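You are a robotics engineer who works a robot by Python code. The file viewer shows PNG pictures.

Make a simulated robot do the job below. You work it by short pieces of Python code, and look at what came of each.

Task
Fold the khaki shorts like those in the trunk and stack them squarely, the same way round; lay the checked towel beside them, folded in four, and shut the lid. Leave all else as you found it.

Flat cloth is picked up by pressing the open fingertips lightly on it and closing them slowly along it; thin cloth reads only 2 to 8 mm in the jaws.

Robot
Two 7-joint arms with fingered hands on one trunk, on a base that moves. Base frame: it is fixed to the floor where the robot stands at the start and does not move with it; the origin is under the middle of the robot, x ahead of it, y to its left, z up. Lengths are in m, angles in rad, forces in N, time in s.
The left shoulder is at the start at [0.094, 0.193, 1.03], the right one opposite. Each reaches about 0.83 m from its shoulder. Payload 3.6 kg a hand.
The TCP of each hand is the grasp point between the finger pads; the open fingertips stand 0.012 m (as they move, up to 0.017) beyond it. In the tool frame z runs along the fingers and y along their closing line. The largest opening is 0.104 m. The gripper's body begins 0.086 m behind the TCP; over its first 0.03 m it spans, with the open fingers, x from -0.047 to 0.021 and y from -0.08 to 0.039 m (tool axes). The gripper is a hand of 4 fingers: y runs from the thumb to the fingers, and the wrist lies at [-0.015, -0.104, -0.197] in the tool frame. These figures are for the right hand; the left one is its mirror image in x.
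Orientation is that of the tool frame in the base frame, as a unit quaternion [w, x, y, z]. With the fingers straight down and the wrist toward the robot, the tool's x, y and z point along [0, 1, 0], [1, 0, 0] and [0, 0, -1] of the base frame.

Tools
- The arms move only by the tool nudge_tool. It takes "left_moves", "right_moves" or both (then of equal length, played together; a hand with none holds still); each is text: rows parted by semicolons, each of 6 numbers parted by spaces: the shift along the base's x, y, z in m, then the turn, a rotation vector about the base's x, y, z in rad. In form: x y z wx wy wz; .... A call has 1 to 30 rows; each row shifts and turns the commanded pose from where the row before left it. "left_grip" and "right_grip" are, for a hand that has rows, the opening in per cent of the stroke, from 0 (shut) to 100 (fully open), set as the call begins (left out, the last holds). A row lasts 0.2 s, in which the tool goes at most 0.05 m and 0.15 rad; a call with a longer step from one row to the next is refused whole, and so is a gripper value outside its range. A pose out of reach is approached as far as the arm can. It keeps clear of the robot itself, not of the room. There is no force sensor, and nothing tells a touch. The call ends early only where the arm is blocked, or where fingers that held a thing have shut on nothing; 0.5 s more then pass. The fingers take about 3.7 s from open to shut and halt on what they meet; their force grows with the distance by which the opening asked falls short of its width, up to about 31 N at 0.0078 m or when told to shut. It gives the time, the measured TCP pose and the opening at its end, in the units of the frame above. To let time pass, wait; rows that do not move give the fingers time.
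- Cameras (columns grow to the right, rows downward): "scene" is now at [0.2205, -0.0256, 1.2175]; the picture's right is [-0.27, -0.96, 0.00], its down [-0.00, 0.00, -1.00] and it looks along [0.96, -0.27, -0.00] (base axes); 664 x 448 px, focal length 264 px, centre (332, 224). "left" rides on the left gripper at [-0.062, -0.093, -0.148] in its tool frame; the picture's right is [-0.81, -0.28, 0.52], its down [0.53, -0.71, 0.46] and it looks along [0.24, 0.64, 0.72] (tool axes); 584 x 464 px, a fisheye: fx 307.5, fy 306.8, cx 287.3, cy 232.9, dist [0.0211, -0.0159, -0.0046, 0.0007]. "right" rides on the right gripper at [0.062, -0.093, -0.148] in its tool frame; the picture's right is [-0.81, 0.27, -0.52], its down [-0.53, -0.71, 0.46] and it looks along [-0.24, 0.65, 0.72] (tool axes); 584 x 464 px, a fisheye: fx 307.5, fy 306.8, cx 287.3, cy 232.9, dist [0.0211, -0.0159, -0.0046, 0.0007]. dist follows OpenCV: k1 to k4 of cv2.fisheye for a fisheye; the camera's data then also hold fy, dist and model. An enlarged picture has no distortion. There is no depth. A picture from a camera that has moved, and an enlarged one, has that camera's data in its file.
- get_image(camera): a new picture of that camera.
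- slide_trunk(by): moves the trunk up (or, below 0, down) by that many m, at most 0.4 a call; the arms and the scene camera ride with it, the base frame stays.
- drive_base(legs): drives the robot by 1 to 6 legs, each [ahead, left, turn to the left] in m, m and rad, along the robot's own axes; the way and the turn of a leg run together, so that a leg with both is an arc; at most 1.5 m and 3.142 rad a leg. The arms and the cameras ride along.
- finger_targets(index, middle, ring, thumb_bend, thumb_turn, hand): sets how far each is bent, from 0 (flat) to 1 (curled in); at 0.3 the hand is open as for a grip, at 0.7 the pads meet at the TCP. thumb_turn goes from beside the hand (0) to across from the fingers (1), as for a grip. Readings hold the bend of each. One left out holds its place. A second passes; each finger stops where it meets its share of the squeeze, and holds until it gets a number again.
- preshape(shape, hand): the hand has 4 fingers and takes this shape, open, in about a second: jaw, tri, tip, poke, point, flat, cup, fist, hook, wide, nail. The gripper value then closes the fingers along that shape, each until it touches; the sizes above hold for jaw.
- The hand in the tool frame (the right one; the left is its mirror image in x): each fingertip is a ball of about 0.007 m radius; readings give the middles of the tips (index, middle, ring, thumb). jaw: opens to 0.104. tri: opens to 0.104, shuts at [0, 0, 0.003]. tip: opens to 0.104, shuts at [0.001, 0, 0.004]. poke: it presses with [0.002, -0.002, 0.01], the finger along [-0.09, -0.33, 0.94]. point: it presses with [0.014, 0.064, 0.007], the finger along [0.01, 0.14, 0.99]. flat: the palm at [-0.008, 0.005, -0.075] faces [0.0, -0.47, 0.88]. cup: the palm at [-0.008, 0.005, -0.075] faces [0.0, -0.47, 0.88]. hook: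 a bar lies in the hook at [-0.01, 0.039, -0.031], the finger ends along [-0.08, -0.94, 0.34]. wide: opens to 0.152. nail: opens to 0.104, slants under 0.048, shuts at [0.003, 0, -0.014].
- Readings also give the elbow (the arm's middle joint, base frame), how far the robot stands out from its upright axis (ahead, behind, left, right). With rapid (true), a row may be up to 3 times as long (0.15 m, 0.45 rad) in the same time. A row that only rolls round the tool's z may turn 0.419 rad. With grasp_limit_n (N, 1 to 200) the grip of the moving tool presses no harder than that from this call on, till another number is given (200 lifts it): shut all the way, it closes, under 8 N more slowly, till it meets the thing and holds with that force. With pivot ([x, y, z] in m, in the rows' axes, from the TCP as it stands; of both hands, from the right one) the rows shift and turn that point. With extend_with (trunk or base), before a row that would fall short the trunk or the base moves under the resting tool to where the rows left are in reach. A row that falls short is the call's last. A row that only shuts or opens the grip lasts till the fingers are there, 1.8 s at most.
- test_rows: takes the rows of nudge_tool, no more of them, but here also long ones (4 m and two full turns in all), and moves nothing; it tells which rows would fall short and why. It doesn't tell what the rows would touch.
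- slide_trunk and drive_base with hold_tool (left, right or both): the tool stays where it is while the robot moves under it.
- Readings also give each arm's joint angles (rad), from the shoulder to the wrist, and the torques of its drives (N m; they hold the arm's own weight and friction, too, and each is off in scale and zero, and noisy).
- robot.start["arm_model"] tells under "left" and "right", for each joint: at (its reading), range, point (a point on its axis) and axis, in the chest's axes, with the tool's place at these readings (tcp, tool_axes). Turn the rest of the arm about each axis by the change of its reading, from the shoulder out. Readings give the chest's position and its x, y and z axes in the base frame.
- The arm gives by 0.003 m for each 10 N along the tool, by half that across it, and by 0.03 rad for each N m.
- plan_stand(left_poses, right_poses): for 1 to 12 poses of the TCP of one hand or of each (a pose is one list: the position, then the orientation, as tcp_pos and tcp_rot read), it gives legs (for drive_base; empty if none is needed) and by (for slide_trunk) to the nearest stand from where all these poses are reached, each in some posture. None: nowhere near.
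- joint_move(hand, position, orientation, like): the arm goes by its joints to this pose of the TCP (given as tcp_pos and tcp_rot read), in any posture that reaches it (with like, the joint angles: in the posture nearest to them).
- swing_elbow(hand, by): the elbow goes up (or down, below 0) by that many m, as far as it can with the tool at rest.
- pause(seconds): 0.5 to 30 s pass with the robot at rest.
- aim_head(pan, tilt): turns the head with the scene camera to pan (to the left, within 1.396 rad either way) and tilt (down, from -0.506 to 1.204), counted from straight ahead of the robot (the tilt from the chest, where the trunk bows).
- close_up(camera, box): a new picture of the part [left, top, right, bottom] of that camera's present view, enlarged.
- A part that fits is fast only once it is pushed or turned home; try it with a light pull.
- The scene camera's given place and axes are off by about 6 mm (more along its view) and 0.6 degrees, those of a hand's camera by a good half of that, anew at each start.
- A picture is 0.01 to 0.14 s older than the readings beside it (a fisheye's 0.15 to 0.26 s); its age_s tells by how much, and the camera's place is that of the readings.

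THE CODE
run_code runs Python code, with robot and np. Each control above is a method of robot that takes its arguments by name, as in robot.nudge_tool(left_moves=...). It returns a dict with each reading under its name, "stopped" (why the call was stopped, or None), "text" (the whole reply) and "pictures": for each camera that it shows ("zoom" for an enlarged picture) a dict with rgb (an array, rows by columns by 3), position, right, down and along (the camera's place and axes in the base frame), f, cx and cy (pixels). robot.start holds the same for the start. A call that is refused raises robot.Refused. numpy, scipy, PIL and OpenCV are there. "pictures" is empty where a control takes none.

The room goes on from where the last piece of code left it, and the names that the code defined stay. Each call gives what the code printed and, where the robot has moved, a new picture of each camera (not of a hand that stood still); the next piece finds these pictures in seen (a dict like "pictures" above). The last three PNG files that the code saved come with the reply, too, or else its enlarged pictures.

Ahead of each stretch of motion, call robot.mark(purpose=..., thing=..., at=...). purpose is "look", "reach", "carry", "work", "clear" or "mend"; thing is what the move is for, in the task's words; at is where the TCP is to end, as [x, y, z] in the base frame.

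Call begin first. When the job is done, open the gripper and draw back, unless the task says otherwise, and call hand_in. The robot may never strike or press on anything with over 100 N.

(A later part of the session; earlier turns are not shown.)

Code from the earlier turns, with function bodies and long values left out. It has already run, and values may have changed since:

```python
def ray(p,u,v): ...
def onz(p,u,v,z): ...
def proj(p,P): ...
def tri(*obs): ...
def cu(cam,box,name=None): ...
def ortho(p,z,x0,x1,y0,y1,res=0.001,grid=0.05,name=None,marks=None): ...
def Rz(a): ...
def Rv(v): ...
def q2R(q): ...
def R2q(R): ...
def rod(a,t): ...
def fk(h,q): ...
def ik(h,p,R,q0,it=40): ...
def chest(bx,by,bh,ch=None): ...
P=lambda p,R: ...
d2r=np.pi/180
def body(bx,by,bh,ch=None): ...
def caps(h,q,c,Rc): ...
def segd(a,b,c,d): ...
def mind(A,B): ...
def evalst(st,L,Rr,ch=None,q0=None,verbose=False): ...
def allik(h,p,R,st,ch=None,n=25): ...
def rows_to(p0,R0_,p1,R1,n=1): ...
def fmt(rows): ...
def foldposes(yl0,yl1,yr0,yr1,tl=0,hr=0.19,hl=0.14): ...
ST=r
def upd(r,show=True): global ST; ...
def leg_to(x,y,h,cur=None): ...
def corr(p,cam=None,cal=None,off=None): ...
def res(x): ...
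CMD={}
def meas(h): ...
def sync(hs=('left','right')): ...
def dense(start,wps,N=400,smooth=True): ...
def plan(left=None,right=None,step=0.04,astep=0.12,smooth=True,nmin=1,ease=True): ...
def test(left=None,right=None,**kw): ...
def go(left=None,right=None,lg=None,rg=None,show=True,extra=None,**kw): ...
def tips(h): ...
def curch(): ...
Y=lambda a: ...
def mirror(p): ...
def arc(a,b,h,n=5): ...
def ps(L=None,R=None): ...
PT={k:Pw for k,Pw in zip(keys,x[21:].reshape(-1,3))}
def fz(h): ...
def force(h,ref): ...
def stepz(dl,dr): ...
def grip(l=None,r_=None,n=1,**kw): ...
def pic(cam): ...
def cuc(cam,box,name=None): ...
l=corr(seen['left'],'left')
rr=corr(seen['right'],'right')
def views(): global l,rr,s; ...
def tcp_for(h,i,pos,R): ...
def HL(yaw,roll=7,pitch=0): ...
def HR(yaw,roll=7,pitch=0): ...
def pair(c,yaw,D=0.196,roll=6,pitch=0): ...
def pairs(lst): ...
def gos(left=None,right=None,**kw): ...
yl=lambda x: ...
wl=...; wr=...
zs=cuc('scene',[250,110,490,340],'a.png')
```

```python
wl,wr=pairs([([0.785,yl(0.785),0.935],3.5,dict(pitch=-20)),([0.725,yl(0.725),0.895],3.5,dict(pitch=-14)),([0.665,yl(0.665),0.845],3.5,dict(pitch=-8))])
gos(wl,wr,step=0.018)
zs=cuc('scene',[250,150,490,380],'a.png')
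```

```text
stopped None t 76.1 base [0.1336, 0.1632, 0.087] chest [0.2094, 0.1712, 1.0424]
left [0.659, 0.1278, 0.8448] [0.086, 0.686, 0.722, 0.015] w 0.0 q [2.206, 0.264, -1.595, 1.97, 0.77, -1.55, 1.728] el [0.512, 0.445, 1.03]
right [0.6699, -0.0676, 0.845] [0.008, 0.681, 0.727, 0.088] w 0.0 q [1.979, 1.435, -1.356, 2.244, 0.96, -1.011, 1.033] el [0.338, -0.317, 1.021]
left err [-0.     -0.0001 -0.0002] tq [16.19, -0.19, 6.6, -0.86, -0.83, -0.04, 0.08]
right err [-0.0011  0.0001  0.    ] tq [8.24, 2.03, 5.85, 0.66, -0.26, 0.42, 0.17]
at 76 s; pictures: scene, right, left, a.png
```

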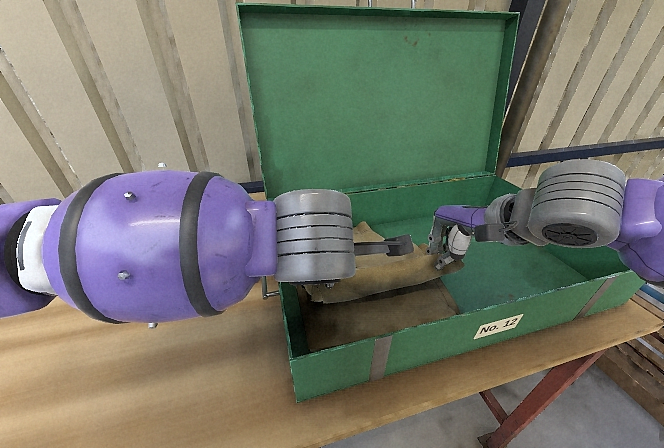

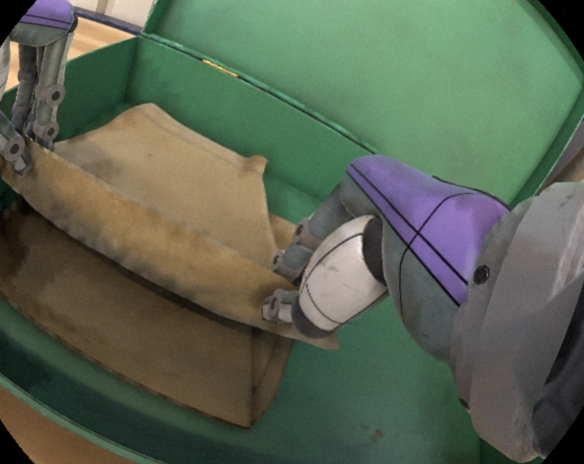

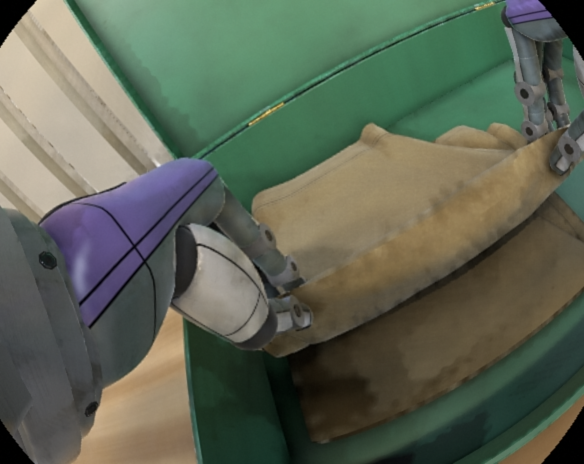

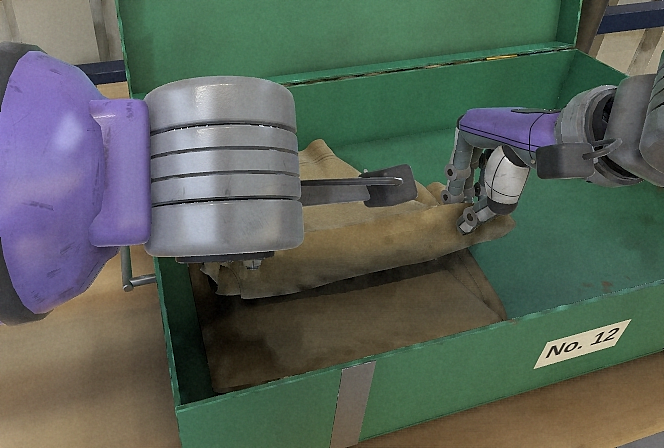

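```python
views()
print('waist R',tri((l,371,124),(rr,263,157),(zs,318,140)))
print('waist L',tri((l,255,196),(rr,149,103)))
print('fold right end',tri((rr,338,348),(zs,514,222)))
mk=[PT[k] for k in('mFL','mFR','mNL','mNR','leg1','leg2')]
ortho(l,0.765,0.5,0.95,-0.25,0.27,res=0.0008,name='a.png',marks=mk);ortho(rr,0.765,0.5,0.95,-0.25,0.27,res=0.0008,name='b.png',marks=mk);
```

```text
waist R (array([ 8.918e-01, -2.000e-04,  7.810e-01]), [0.0013, 0.0003, 0.001])
waist L (array([0.8831, 0.175 , 0.7714]), [0.0008, 0.0008])
fold right end (array([ 0.6543, -0.1165,  0.8378]), [0.0001, 0.0001])
at 76 s; pictures: a.png, b.png
```

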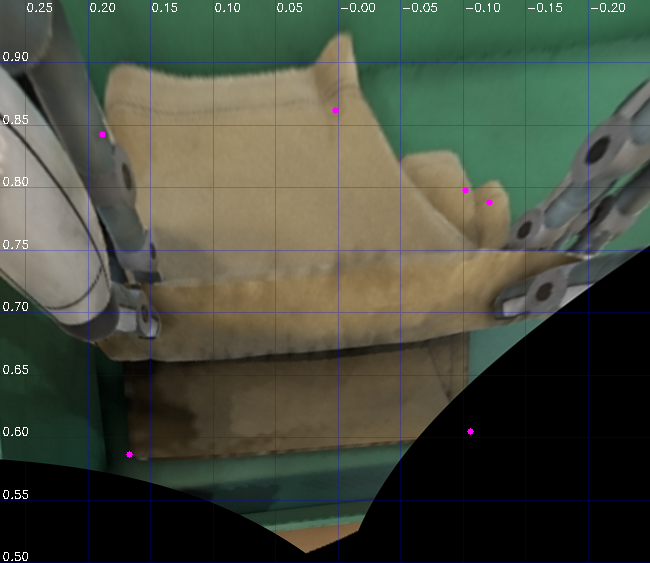

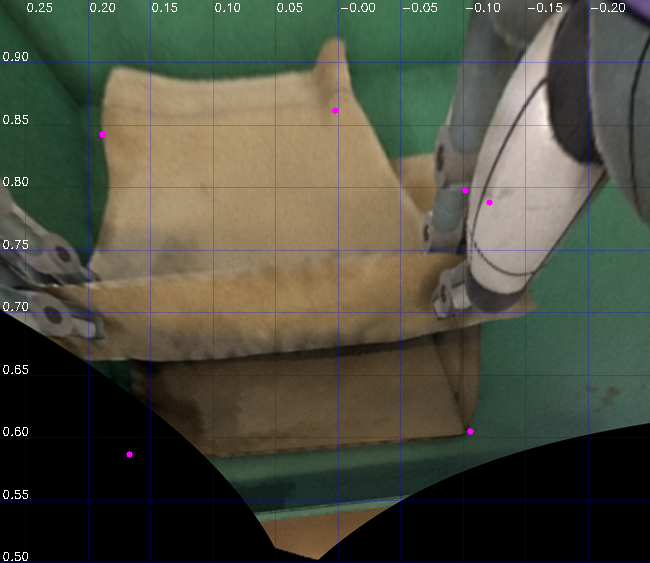

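```python
wl,wr=pairs([([0.63,yl(0.63),0.812],3.5,dict(pitch=-2)),([0.608,yl(0.608),0.788],3.5,dict(pitch=2))])
robot.mark(purpose="carry", thing="khaki shorts", at=[float(x) for x in wl[-1][0]])
gos(wl,wr,step=0.012)
views()
ortho(l,0.768,0.5,0.95,-0.25,0.27,res=0.0008,name='a.png',marks=mk);ortho(rr,0.768,0.5,0.95,-0.25,0.27,res=0.0008,name='b.png',marks=mk);
```

```text
stopped None t 78.4 base [0.1336, 0.1632, 0.087] chest [0.2095, 0.1715, 1.0419]
left [0.6019, 0.124, 0.7891] [0.027, 0.683, 0.728, -0.045] w 0.0 q [2.108, 0.255, -1.627, 2.042, 0.827, -1.581, 1.81] el [0.511, 0.442, 0.998]
right [0.6138, -0.072, 0.7888] [-0.052, 0.684, 0.727, 0.024] w 0.0 q [1.888, 1.494, -1.407, 2.313, 0.998, -1.025, 1.031] el [0.32, -0.322, 1.018]
left err [-0.0001  0.0001  0.0011] tq [12.84, 0.4, 5.09, 0.4, -0.19, -0.04, 0.08]
right err [-0.0002 -0.0003  0.0008] tq [6.69, 2.77, 4.66, 0.99, 0.05, -0.4, 0.09]
at 78 s; pictures: scene, right, left, a.png, b.png
```

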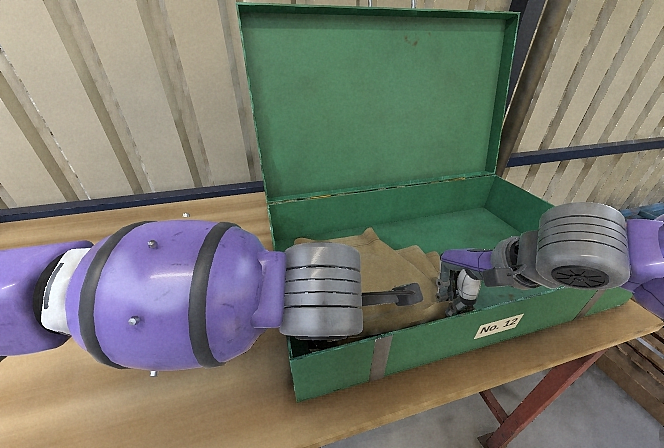

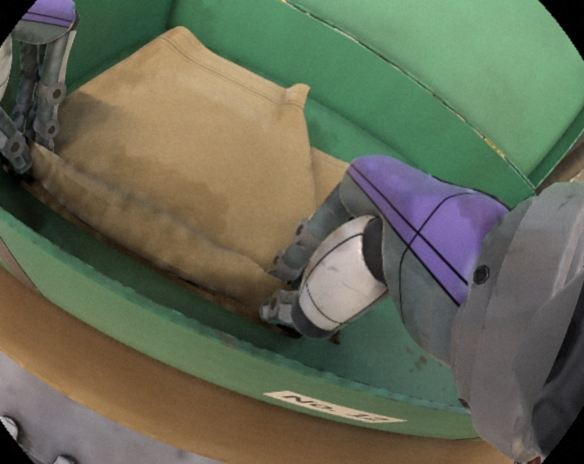

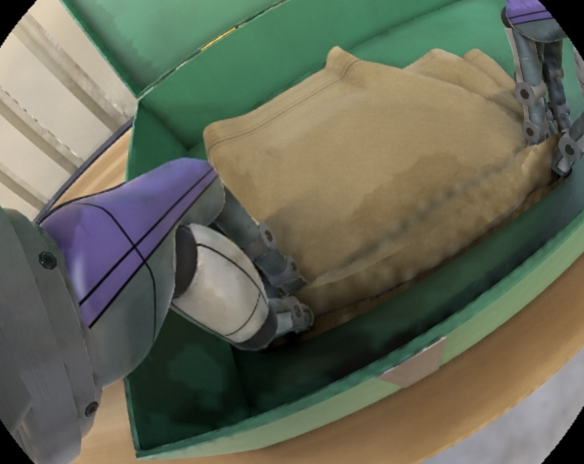

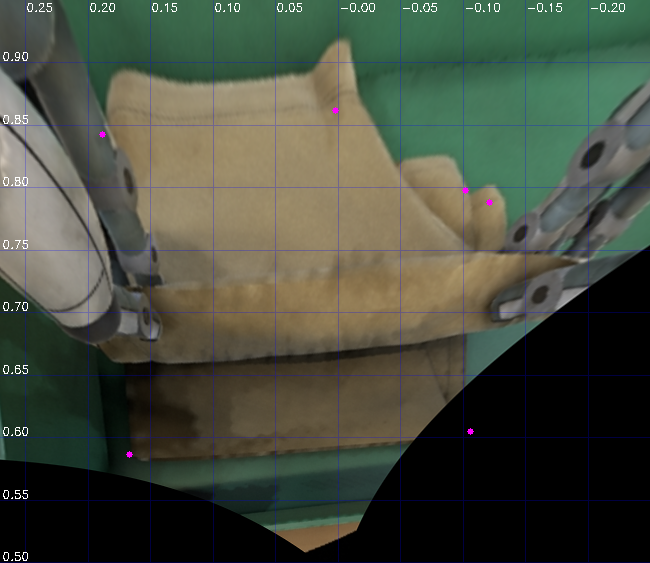

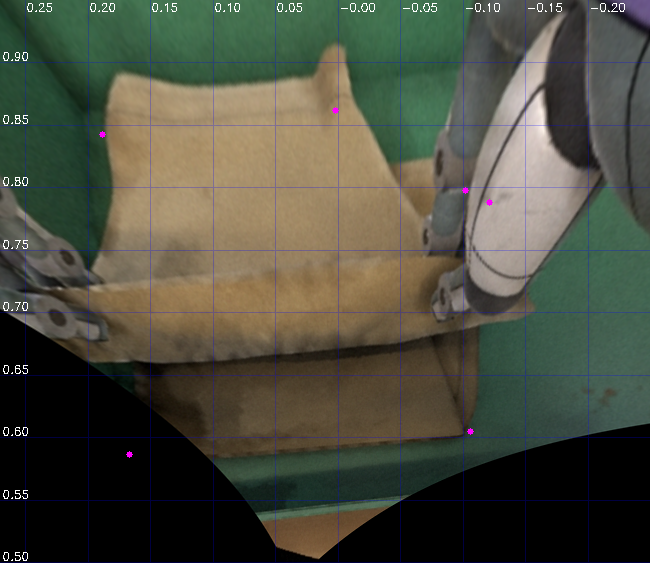

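```python
views()
print('waist R',tri((l,336,46),(rr,303,84)),'waist L',tri((l,206,127),(rr,180,26)))
ortho(l,0.768,0.5,0.95,-0.25,0.27,res=0.0008,name='a.png',marks=mk);ortho(rr,0.768,0.5,0.95,-0.25,0.27,res=0.0008,name='b.png',marks=mk);
```

```text
waist R (array([ 0.8306, -0.0014,  0.8   ]), [0.0016, 0.0016]) waist L (array([0.8445, 0.172 , 0.7839]), [0.0011, 0.0011])
at 78 s; pictures: a.png, b.png
```

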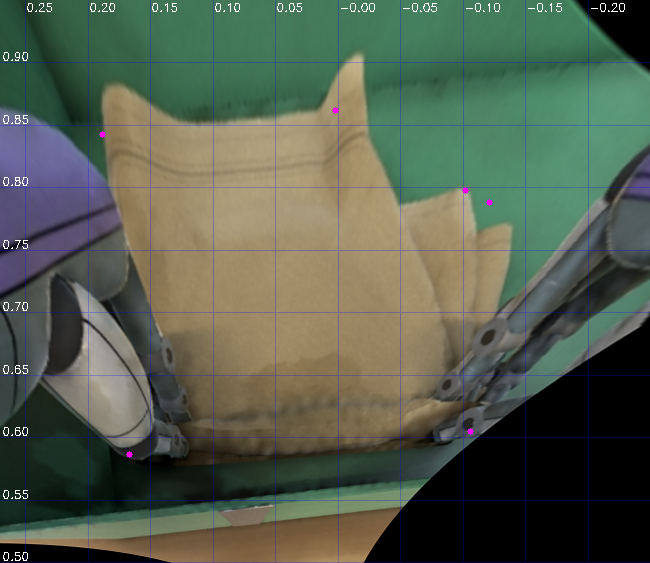

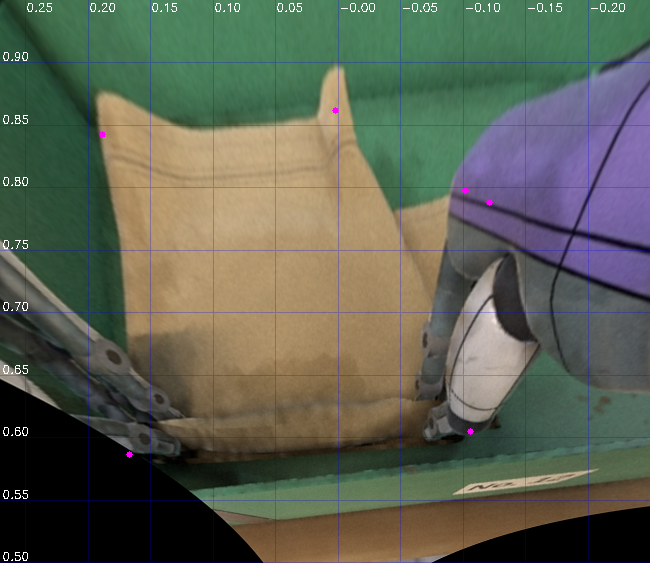

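```python
robot.mark(purpose="clear", thing="khaki shorts", at=[0.61,0.14,0.98])
grip(30,28,n=1)
wl=[(CMD['left'][0]+[0.004,0,0.05],None),(CMD['left'][0]+[0.01,0.05,0.20],HL(3.5,6,-5))]
wr=[(CMD['right'][0]+[0.004,0,0.05],None),(CMD['right'][0]+[0.01,-0.05,0.20],HR(3.5,6,-5))]
gos(wl,wr,step=0.03)
```

```text
stopped None t 79.7
left [0.6017, 0.1241, 0.7877] 0.0315 [0.58, 0.58, 0.58, 0.58, 1.0] [[-0.006, 0.0227, 0.0047], [0.0111, 0.0232, 0.0051], [0.0285, 0.0236, -0.0002], [0.0002, -0.0239, 0.0032]]
right [0.6133, -0.0719, 0.7878] 0.0298 [0.58, 0.59, 0.6, 0.6, 1.0] [[0.0058, 0.0226, 0.0036], [-0.0111, 0.0214, 0.004], [-0.0268, 0.0194, -0.0005], [0.0, -0.0189, 0.0014]]
stopped None t 82.0 base [0.1336, 0.1632, 0.087] chest [0.2093, 0.1714, 1.0429]
left [0.612, 0.1743, 0.988] [0.067, 0.685, 0.726, -0.003] w 0.0314 q [2.436, 0.396, -1.307, 2.084, 1.185, -1.735, 1.618] el [0.488, 0.484, 1.107]
right [0.6232, -0.1218, 0.9884] [-0.008, 0.681, 0.729, 0.067] w 0.0295 q [2.196, 1.546, -1.035, 2.171, 1.491, -1.368, 0.7] el [0.301, -0.326, 1.046]
left err [-0.      0.0004  0.    ] tq [14.64, 0.63, 5.79, -2.58, -0.9, 0.19, 0.13]
right err [-0.0008 -0.0001  0.0004] tq [6.66, -0.35, 5.14, -0.52, -0.29, 0.68, 0.24]
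at 82 s; pictures: scene, right, left
```

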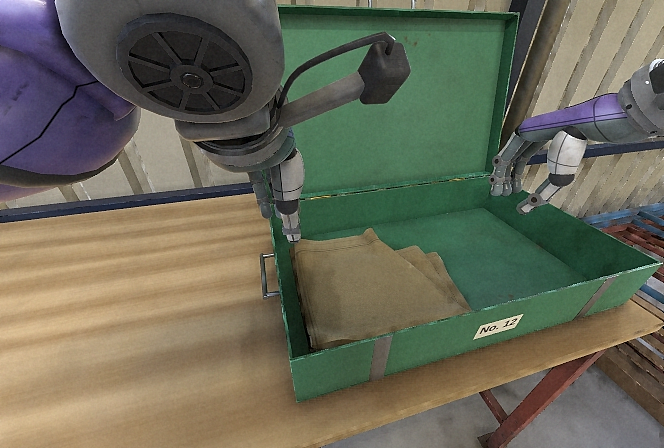

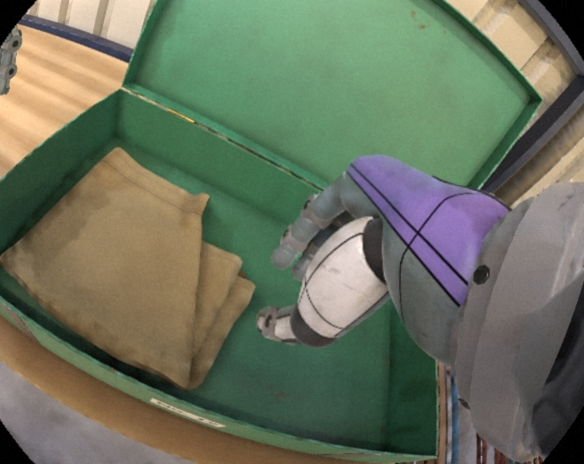

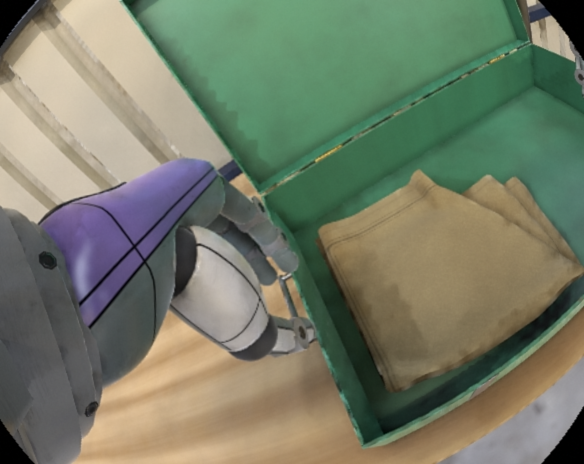

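```python
views()
zl=cuc('left',[300,150,584,420]);zr=cuc('right',[0,130,280,410],'c.png')
ortho(zl,0.768,0.5,0.95,-0.25,0.27,res=0.0008,name='a.png',marks=mk);ortho(zr,0.768,0.5,0.95,-0.25,0.27,res=0.0008,name='b.png',marks=mk);
```

```text
at 82 s; pictures: c.png, a.png, b.png
```

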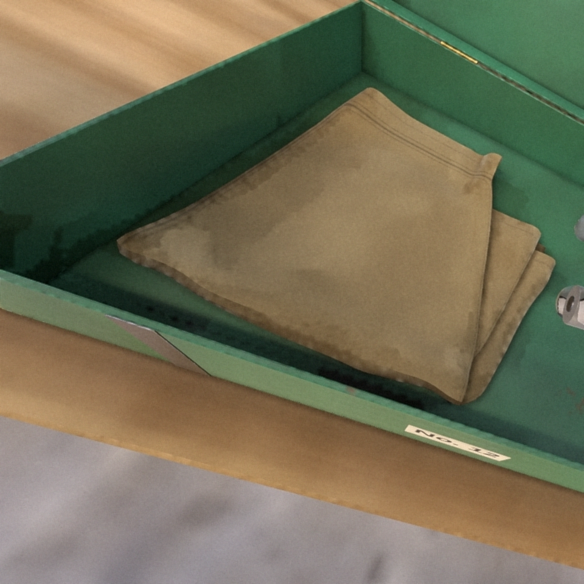

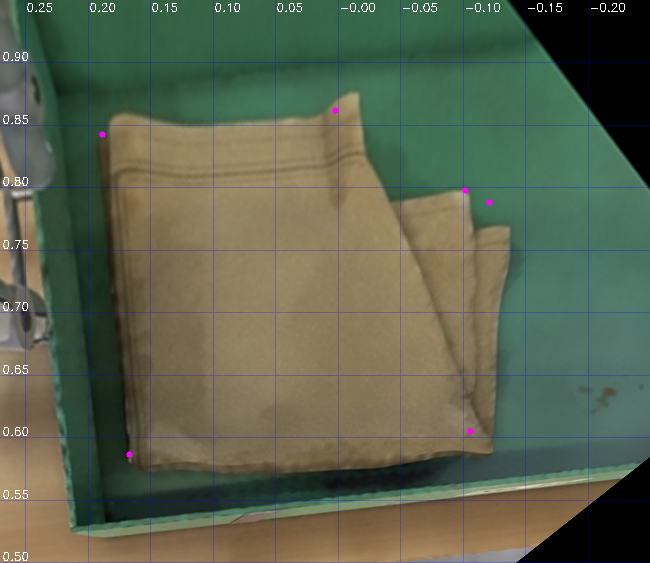

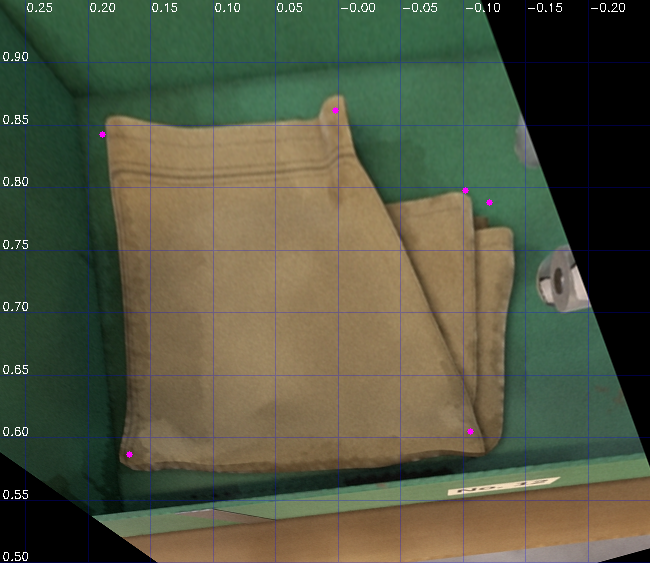

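```python
robot.mark(purpose="reach", thing="checked towel", at=[0.53,1.30,1.0])
gos(left=[([0.60,0.49,1.0],HL(0,6,-5))],lg=40,step=0.045,show=False)
r=upd(robot.drive_base(legs=[leg_to(0.04,0.97,0.087)]));sync()
upd(robot.aim_head(pan=0.15,tilt=0.75),False);
```

```text
stopped None t 91.9 base [0.0382, 0.977, 0.088] chest [0.1131, 0.9847, 1.0438]
left [0.5031, 1.304, 0.9998] [0.068, 0.706, 0.704, -0.004] w 0.0399 q [2.234, 1.372, -1.058, 2.105, 1.478, -1.393, 0.691] el [0.171, 1.485, 1.049]
right [0.528, 0.6926, 0.9879] [-0.007, 0.681, 0.729, 0.066] w 0.0295 q [2.192, 1.548, -1.038, 2.173, 1.489, -1.365, 0.702] el [0.206, 0.487, 1.046]
at 93 s; pictures: scene, right, left
```

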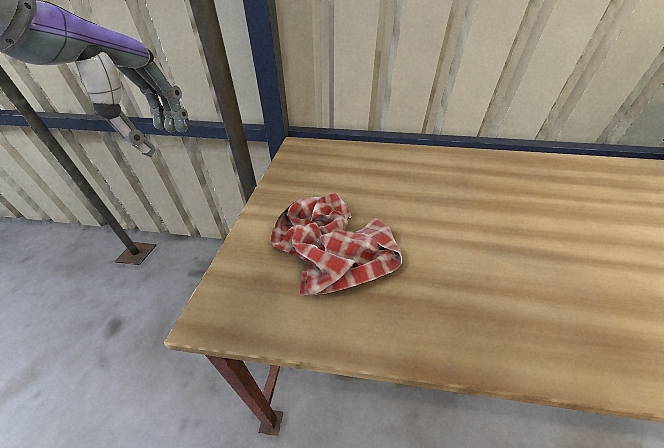

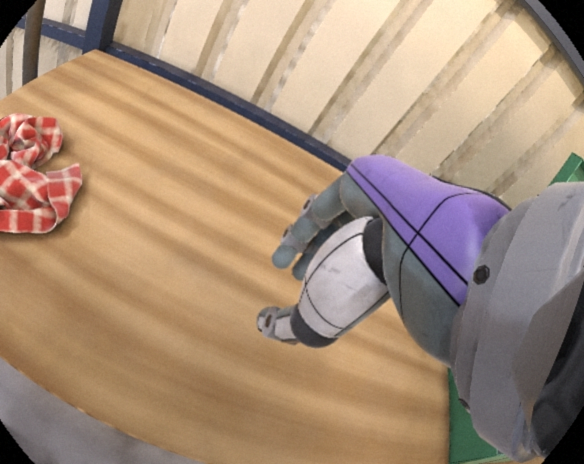

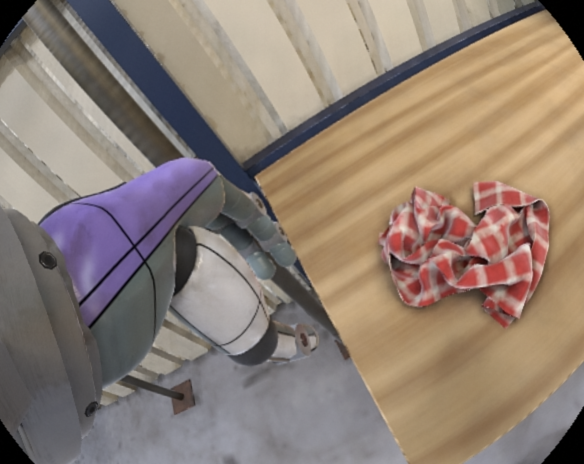

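```python
views()
Ts=cuc('scene',[255,182,420,302],'a.png');Tl=cuc('left',[372,160,562,345],'b.png');Tr=cuc('right',[0,100,110,245],'c.png')
```

```text
at 93 s; pictures: a.png, b.png, c.png
```

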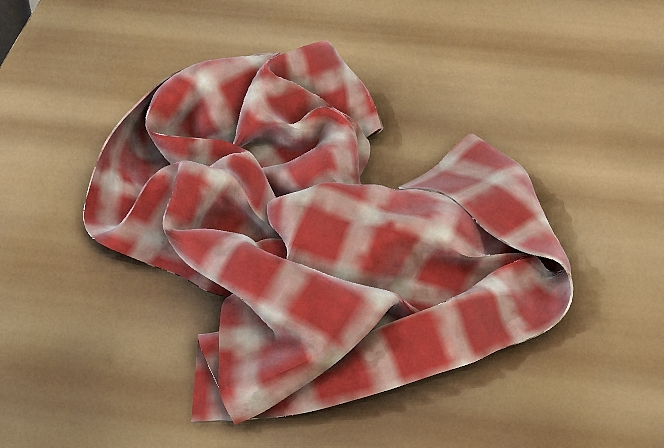

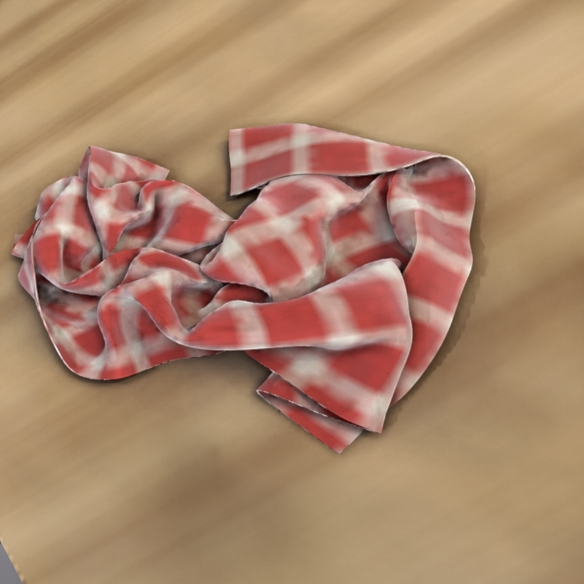

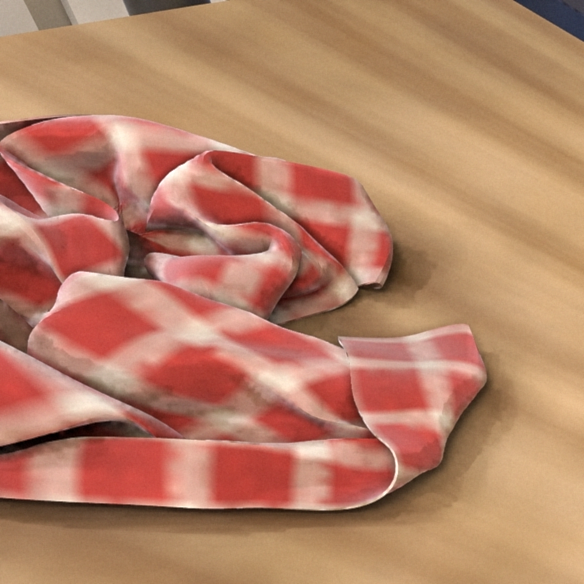

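```python
print('B',tri((Ts,400,188),(Tl,231,194),(Tr,339,337)))
print('foldtip',tri((Ts,472,135),(Tl,230,129),(Tr,468,325)))
print('fold2',tri((Ts,524,170),(Tl,302,124),(Tr,487,378)))
print('curl',tri((Ts,571,272),(Tl,445,157),(Tr,396,465)))
print('A',tri((Ts,192,421),(Tl,340,452)))
print('z1',tri((Ts,198,335),(Tl,258,391)))
print('z2',tri((Ts,235,422),(Tl,380,432)))
print('C?',tri((Ts,381,129),(Tl,168,170),(Tr,380,287)))
print('peak',tri((Ts,300,190),(Tl,205,262),(Tr,75,273)))
ortho(Tl,0.755,0.44,0.76,0.92,1.30,res=0.0005,grid=0.02,name='a.png');ortho(Ts,0.755,0.44,0.76,0.92,1.30,res=0.0005,grid=0.02,name='b.png')
cuc('scene',[335,205,415,275],'c.png');
```

```text
B (array([0.6449, 1.0651, 0.7467]), [0.0005, 0.0007, 0.0005])
foldtip (array([0.6929, 1.0305, 0.7537]), [0.0004, 0.0007, 0.0004])
fold2 (array([0.6678, 0.996 , 0.7533]), [0.0021, 0.0006, 0.0016])
curl (array([0.5888, 0.9699, 0.764 ]), [0.0021, 0.0018, 0.0017])
A (array([0.474 , 1.1316, 0.7409]), [0.0003, 0.0003])
z1 (array([0.5177, 1.1438, 0.7455]), [0.0009, 0.0009])
z2 (array([0.4747, 1.1108, 0.7468]), [0.0006, 0.0006])
C? (array([0.6885, 1.0843, 0.7491]), [0.0006, 0.001, 0.0016])
peak (array([0.589 , 1.1188, 0.7813]), [0.0098, 0.0067, 0.0051])
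at 93 s; pictures: a.png, b.png, c.png
```

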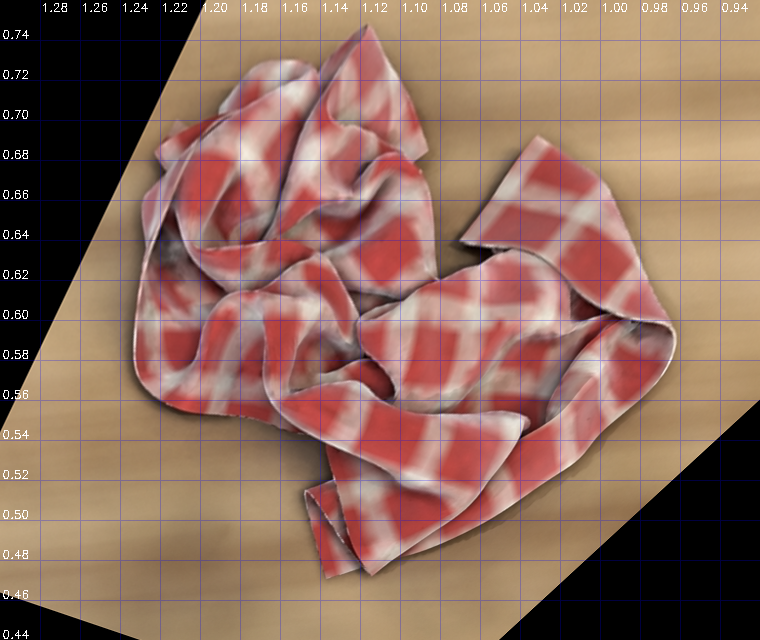

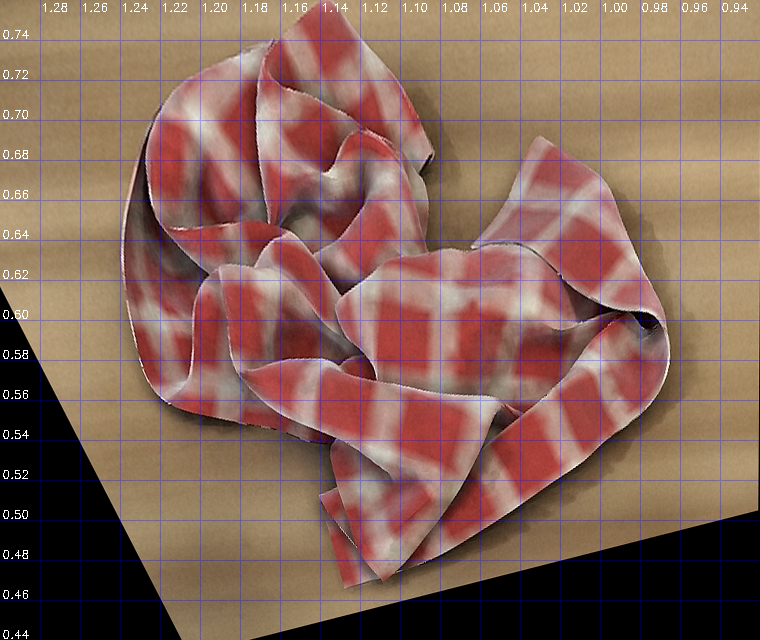

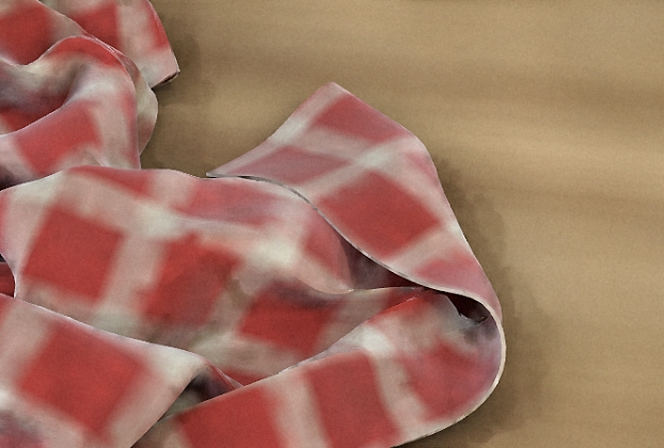

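```python
gB=np.array([0.659,1.0486,0.751])
robot.mark(purpose="reach", thing="checked towel", at=[float(x) for x in gB])
gos(left=[([0.62,1.12,0.88],Y(-22)),(gB+[0,0,0.055],Y(-31))],lg=26,step=0.04)
tl_=np.array(ST['left_fingertips'])
z=cuc('left',[230,200,430,400],'b.png')
ortho(z,0.749,0.58,0.74,0.96,1.12,res=0.00025,grid=0.02,name='a.png',marks=gB+tl_@Y(-31).T);
```

```text
stopped None t 95.8 base [0.0382, 0.9772, 0.088] chest [0.113, 0.9851, 1.0431]
left [0.659, 1.0482, 0.8057] [0.001, 0.87, 0.492, 0.0] w 0.027 q [1.993, 0.501, -1.356, 1.55, 1.121, -1.082, 0.442] el [0.382, 1.328, 0.977]
right [0.5277, 0.693, 0.9882] [-0.007, 0.681, 0.729, 0.066] w 0.0295 q [2.194, 1.546, -1.037, 2.173, 1.489, -1.367, 0.702] el [0.206, 0.488, 1.046]
left err [ 0.     -0.0004 -0.0003] tq [17.44, 1.23, 6.79, 0.93, -0.39, 0.8, 0.15]
at 96 s; pictures: scene, left, b.png, a.png
```

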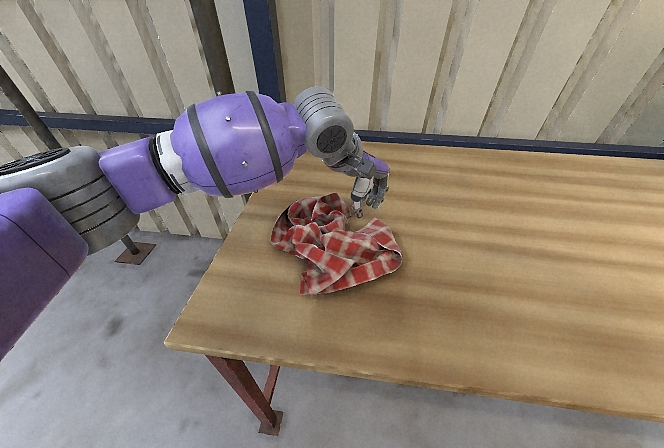

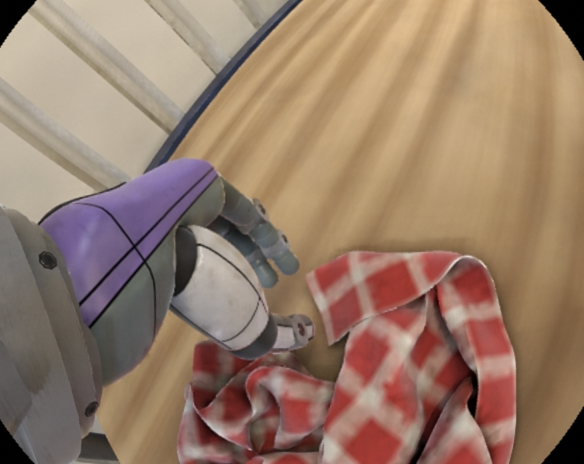

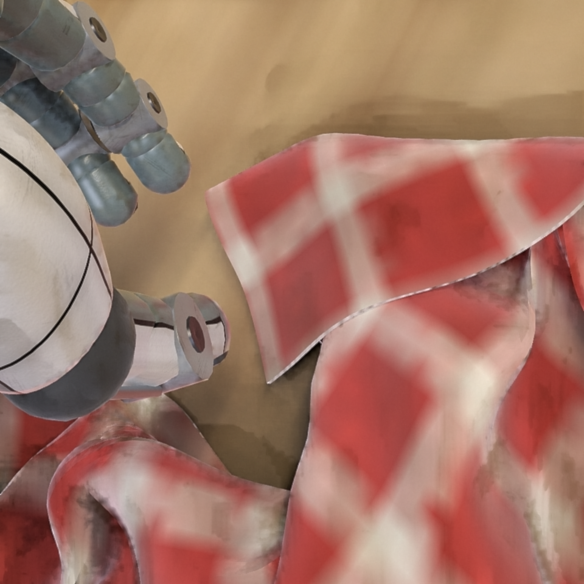

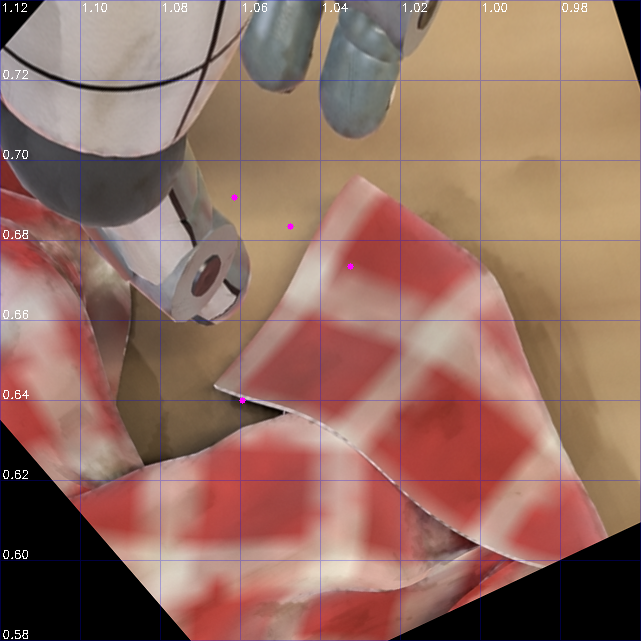

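```python
gB=np.array([0.662,1.0485,0.759])
go(left=[(gB,Y(-28))],step=0.016,show=False)
TQ={h:fz(h)[1] for h in CMD}
stepz(-0.008,None)
robot.mark(purpose="work", thing="checked towel", at=[0.662,1.0485,0.751])
grip(0,None,n=1)
z=cuc('left',[230,200,430,400],'b.png')
```

```text
left cmd 0.751 meas 0.7534 F [ 1.9 -0.   4.2] tips [0.7498 0.7492 0.754  0.7503] [0.6, 0.6, 0.59, 0.6, 1.0] 0.027
stopped None t 99.4
left [0.6622, 1.049, 0.7516] 0.0 [0.71, 0.72, 0.72, 0.71, 1.0] [[-0.008, 0.0001, 0.0037], [0.0106, 0.0016, 0.0028], [0.0267, -0.0002, 0.0005], [0.0002, 0.0081, -0.0018]]
at 100 s; pictures: scene, left, b.png
```

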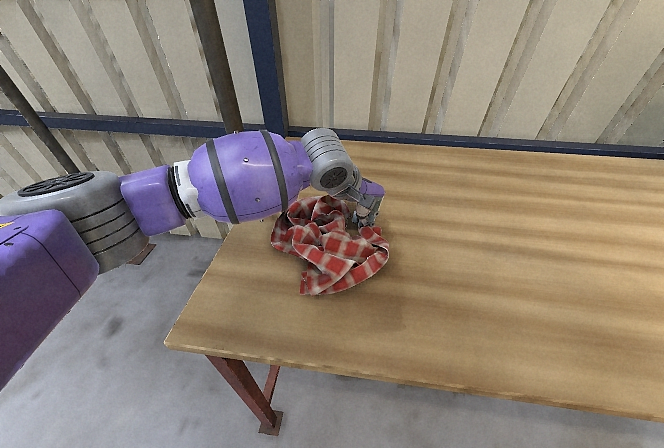

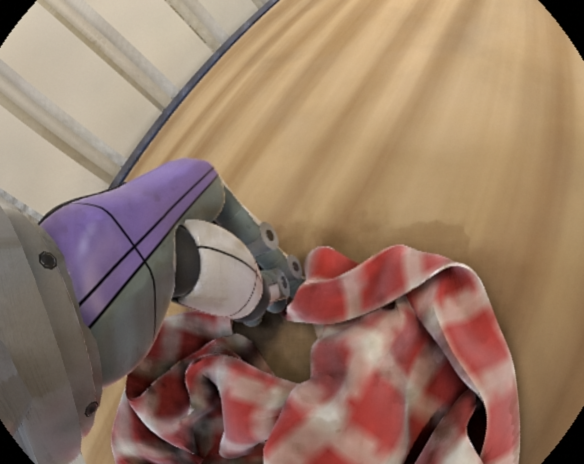

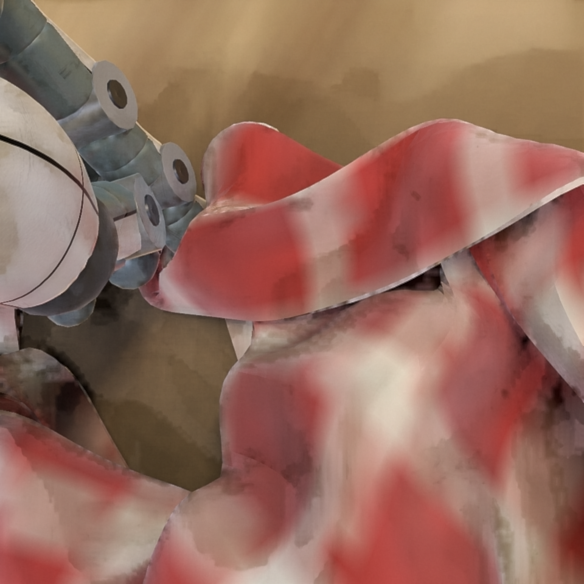

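```python
robot.mark(purpose="carry", thing="checked towel", at=[0.65,1.04,0.80])
go(left=[([0.657,1.045,0.80],None)],step=0.014)
print(ST['left_fingertips'])
z=cuc('left',[230,200,430,400],'b.png');z=cuc('scene',[300,160,420,280],'a.png')
```

```text
stopped None t 101.0 base [0.0382, 0.9772, 0.088] chest [0.113, 0.9851, 1.043]
left [0.657, 1.0457, 0.8004] [0.0, 0.857, 0.515, 0.001] w 0.0 q [1.984, 0.494, -1.361, 1.569, 1.065, -1.1, 0.525] el [0.383, 1.326, 0.974]
right [0.5277, 0.6929, 0.9881] [-0.007, 0.681, 0.729, 0.066] w 0.0295 q [2.194, 1.546, -1.035, 2.171, 1.491, -1.367, 0.702] el [0.206, 0.487, 1.046]
left err [0.     0.0007 0.0004] tq [18.12, 0.12, 6.83, 1.05, -0.36, 0.62, 0.15]
[[-0.0075, 0.0001, 0.0039], [0.0106, 0.0021, 0.003], [0.0267, -0.0002, 0.0005], [0.0008, 0.0093, -0.002]]
at 101 s; pictures: scene, left, b.png, a.png
```

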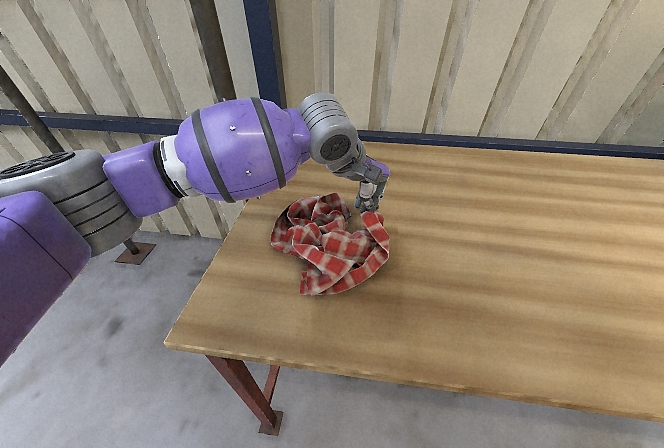

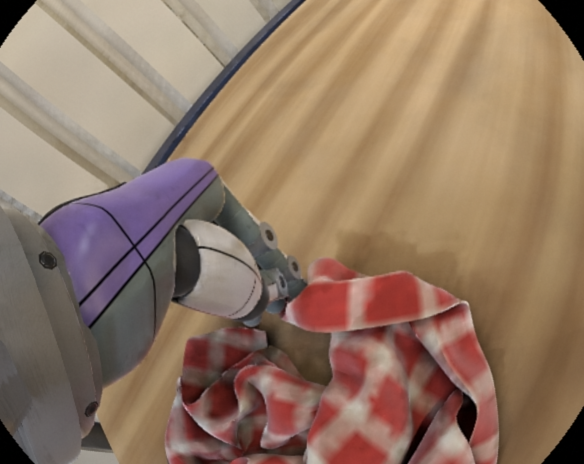

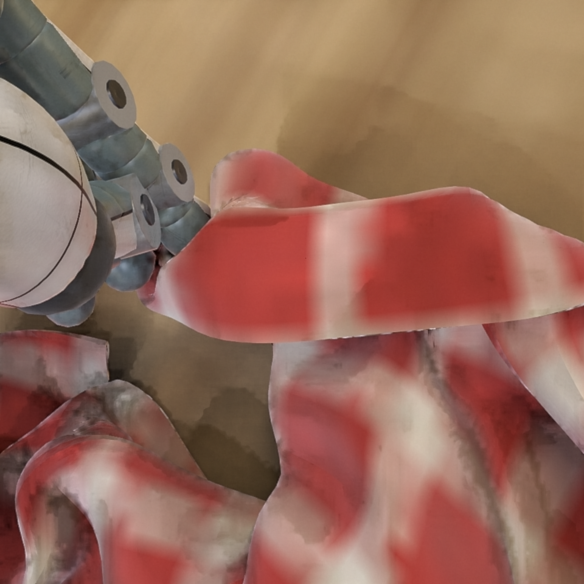

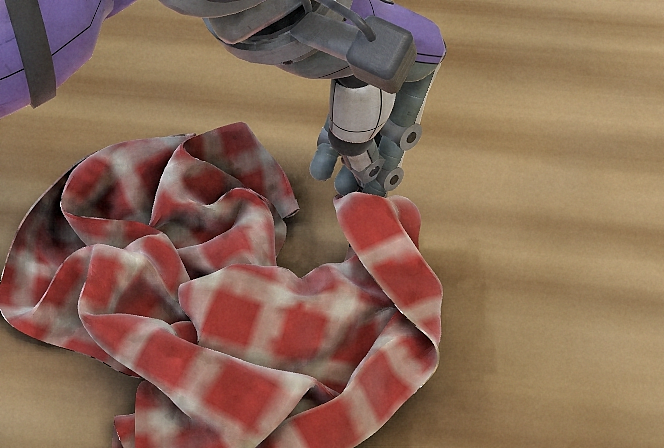

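```python
robot.mark(purpose="carry", thing="checked towel", at=[0.66,1.10,1.22])
gos(left=[([0.65,1.07,1.0],Rv([0,-8*d2r,0])@Y(-22)),([0.66,1.10,1.22],Rv([0,-20*d2r,0])@Y(-15))],step=0.028)
print(ST['left_fingertips'])
```

```text
stopped None t 104.9 base [0.0382, 0.9772, 0.088] chest [0.1128, 0.9851, 1.0439]
left [0.66, 1.1002, 1.2199] [0.107, 0.781, 0.599, 0.138] w 0.0 q [2.667, 0.414, -1.105, 1.267, 1.229, -1.494, 0.464] el [0.361, 1.302, 1.176]
right [0.5277, 0.693, 0.9881] [-0.007, 0.681, 0.729, 0.066] w 0.0295 q [2.192, 1.548, -1.038, 2.173, 1.489, -1.365, 0.702] el [0.206, 0.487, 1.046]
left err [ 0.      0.0002 -0.0001] tq [16.39, 0.13, 4.87, -0.98, -0.72, 0.97, 0.16]
[[-0.0075, 0.0001, 0.0039], [0.0106, 0.0021, 0.003], [0.0267, -0.0002, 0.0005], [0.0012, 0.0103, -0.0021]]
at 105 s; pictures: scene, left
```

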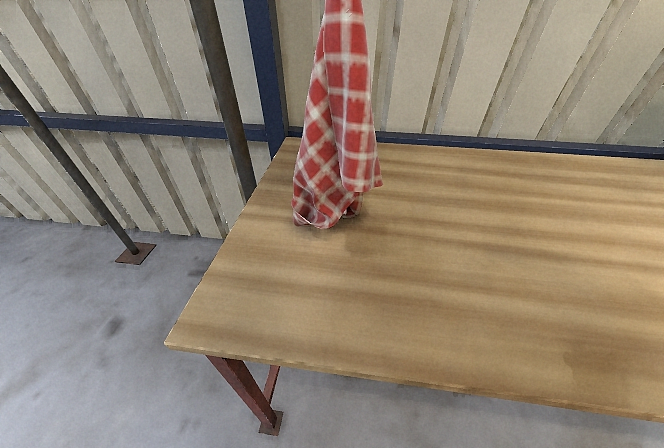

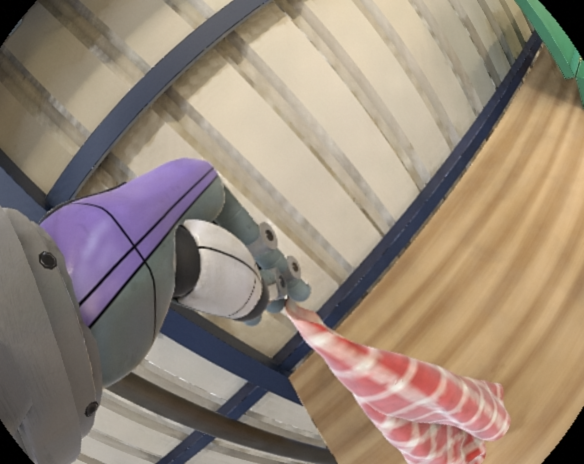

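```python
Hs=cuc('scene',[250,90,430,240],'a.png');Hl=cuc('left',[380,330,540,464],'b.png');Hr=cuc('right',[0,0,150,170],'c.png')
```

```text
at 107 s; pictures: a.png, b.png, c.png
```

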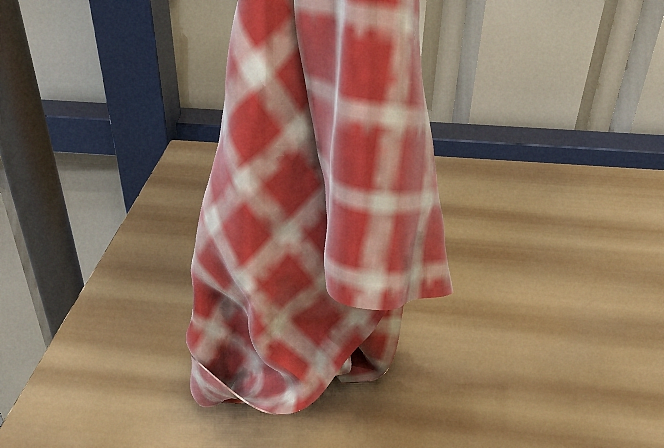

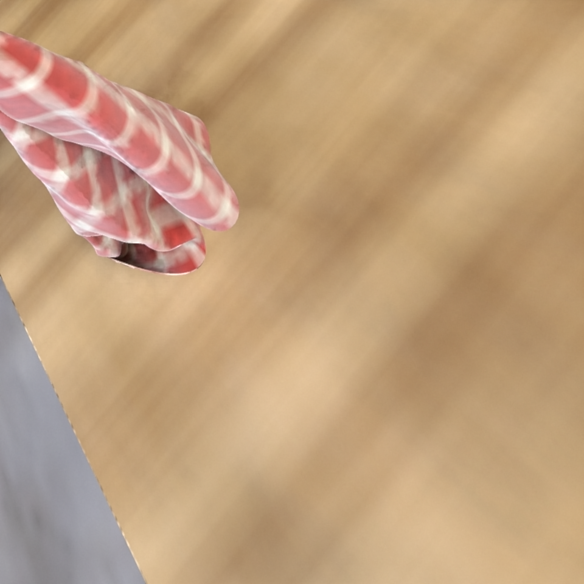

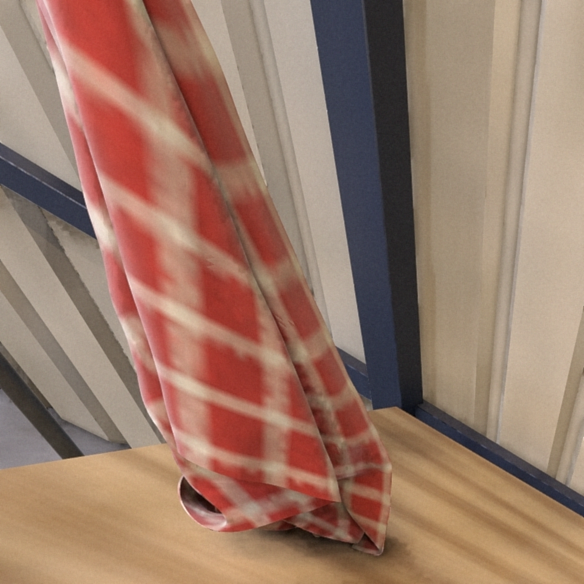

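```python
print('A',tri((Hs,452,293),(Hr,340,502),(Hl,204,120)))
print('A2',tri((Hs,452,293),(Hr,340,502)))
print('bottom wide stripe',tri((Hs,368,309),(Hr,196,463)))
print('bottom stripe near A',tri((Hs,414,299),(Hr,274,483)))
print('cross1',tri((Hs,381,203),(Hr,193,388)))
print('cross2',tri((Hs,395,117),(Hr,187,318)))
Hs2=cuc('scene',[290,0,420,230],'a.png');Hr2=cuc('right',[20,40,110,160],'b.png');Hl2=cuc('left',[250,260,520,464],'c.png')
```

```text
A (array([0.6296, 1.0258, 0.8783]), [0.0015, 0.0027, 0.0026])
A2 (array([0.6341, 1.0274, 0.8759]), [0.0, 0.0])
bottom wide stripe (array([0.5717, 1.0669, 0.9019]), [0.0002, 0.0002])
bottom stripe near A (array([0.6008, 1.0463, 0.8917]), [0.0002, 0.0002])
cross1 (array([0.5908, 1.0667, 0.9515]), [0.0008, 0.0008])
cross2 (array([0.603 , 1.0649, 0.9902]), [0.0007, 0.0007])
at 107 s; pictures: a.png, b.png, c.png
```

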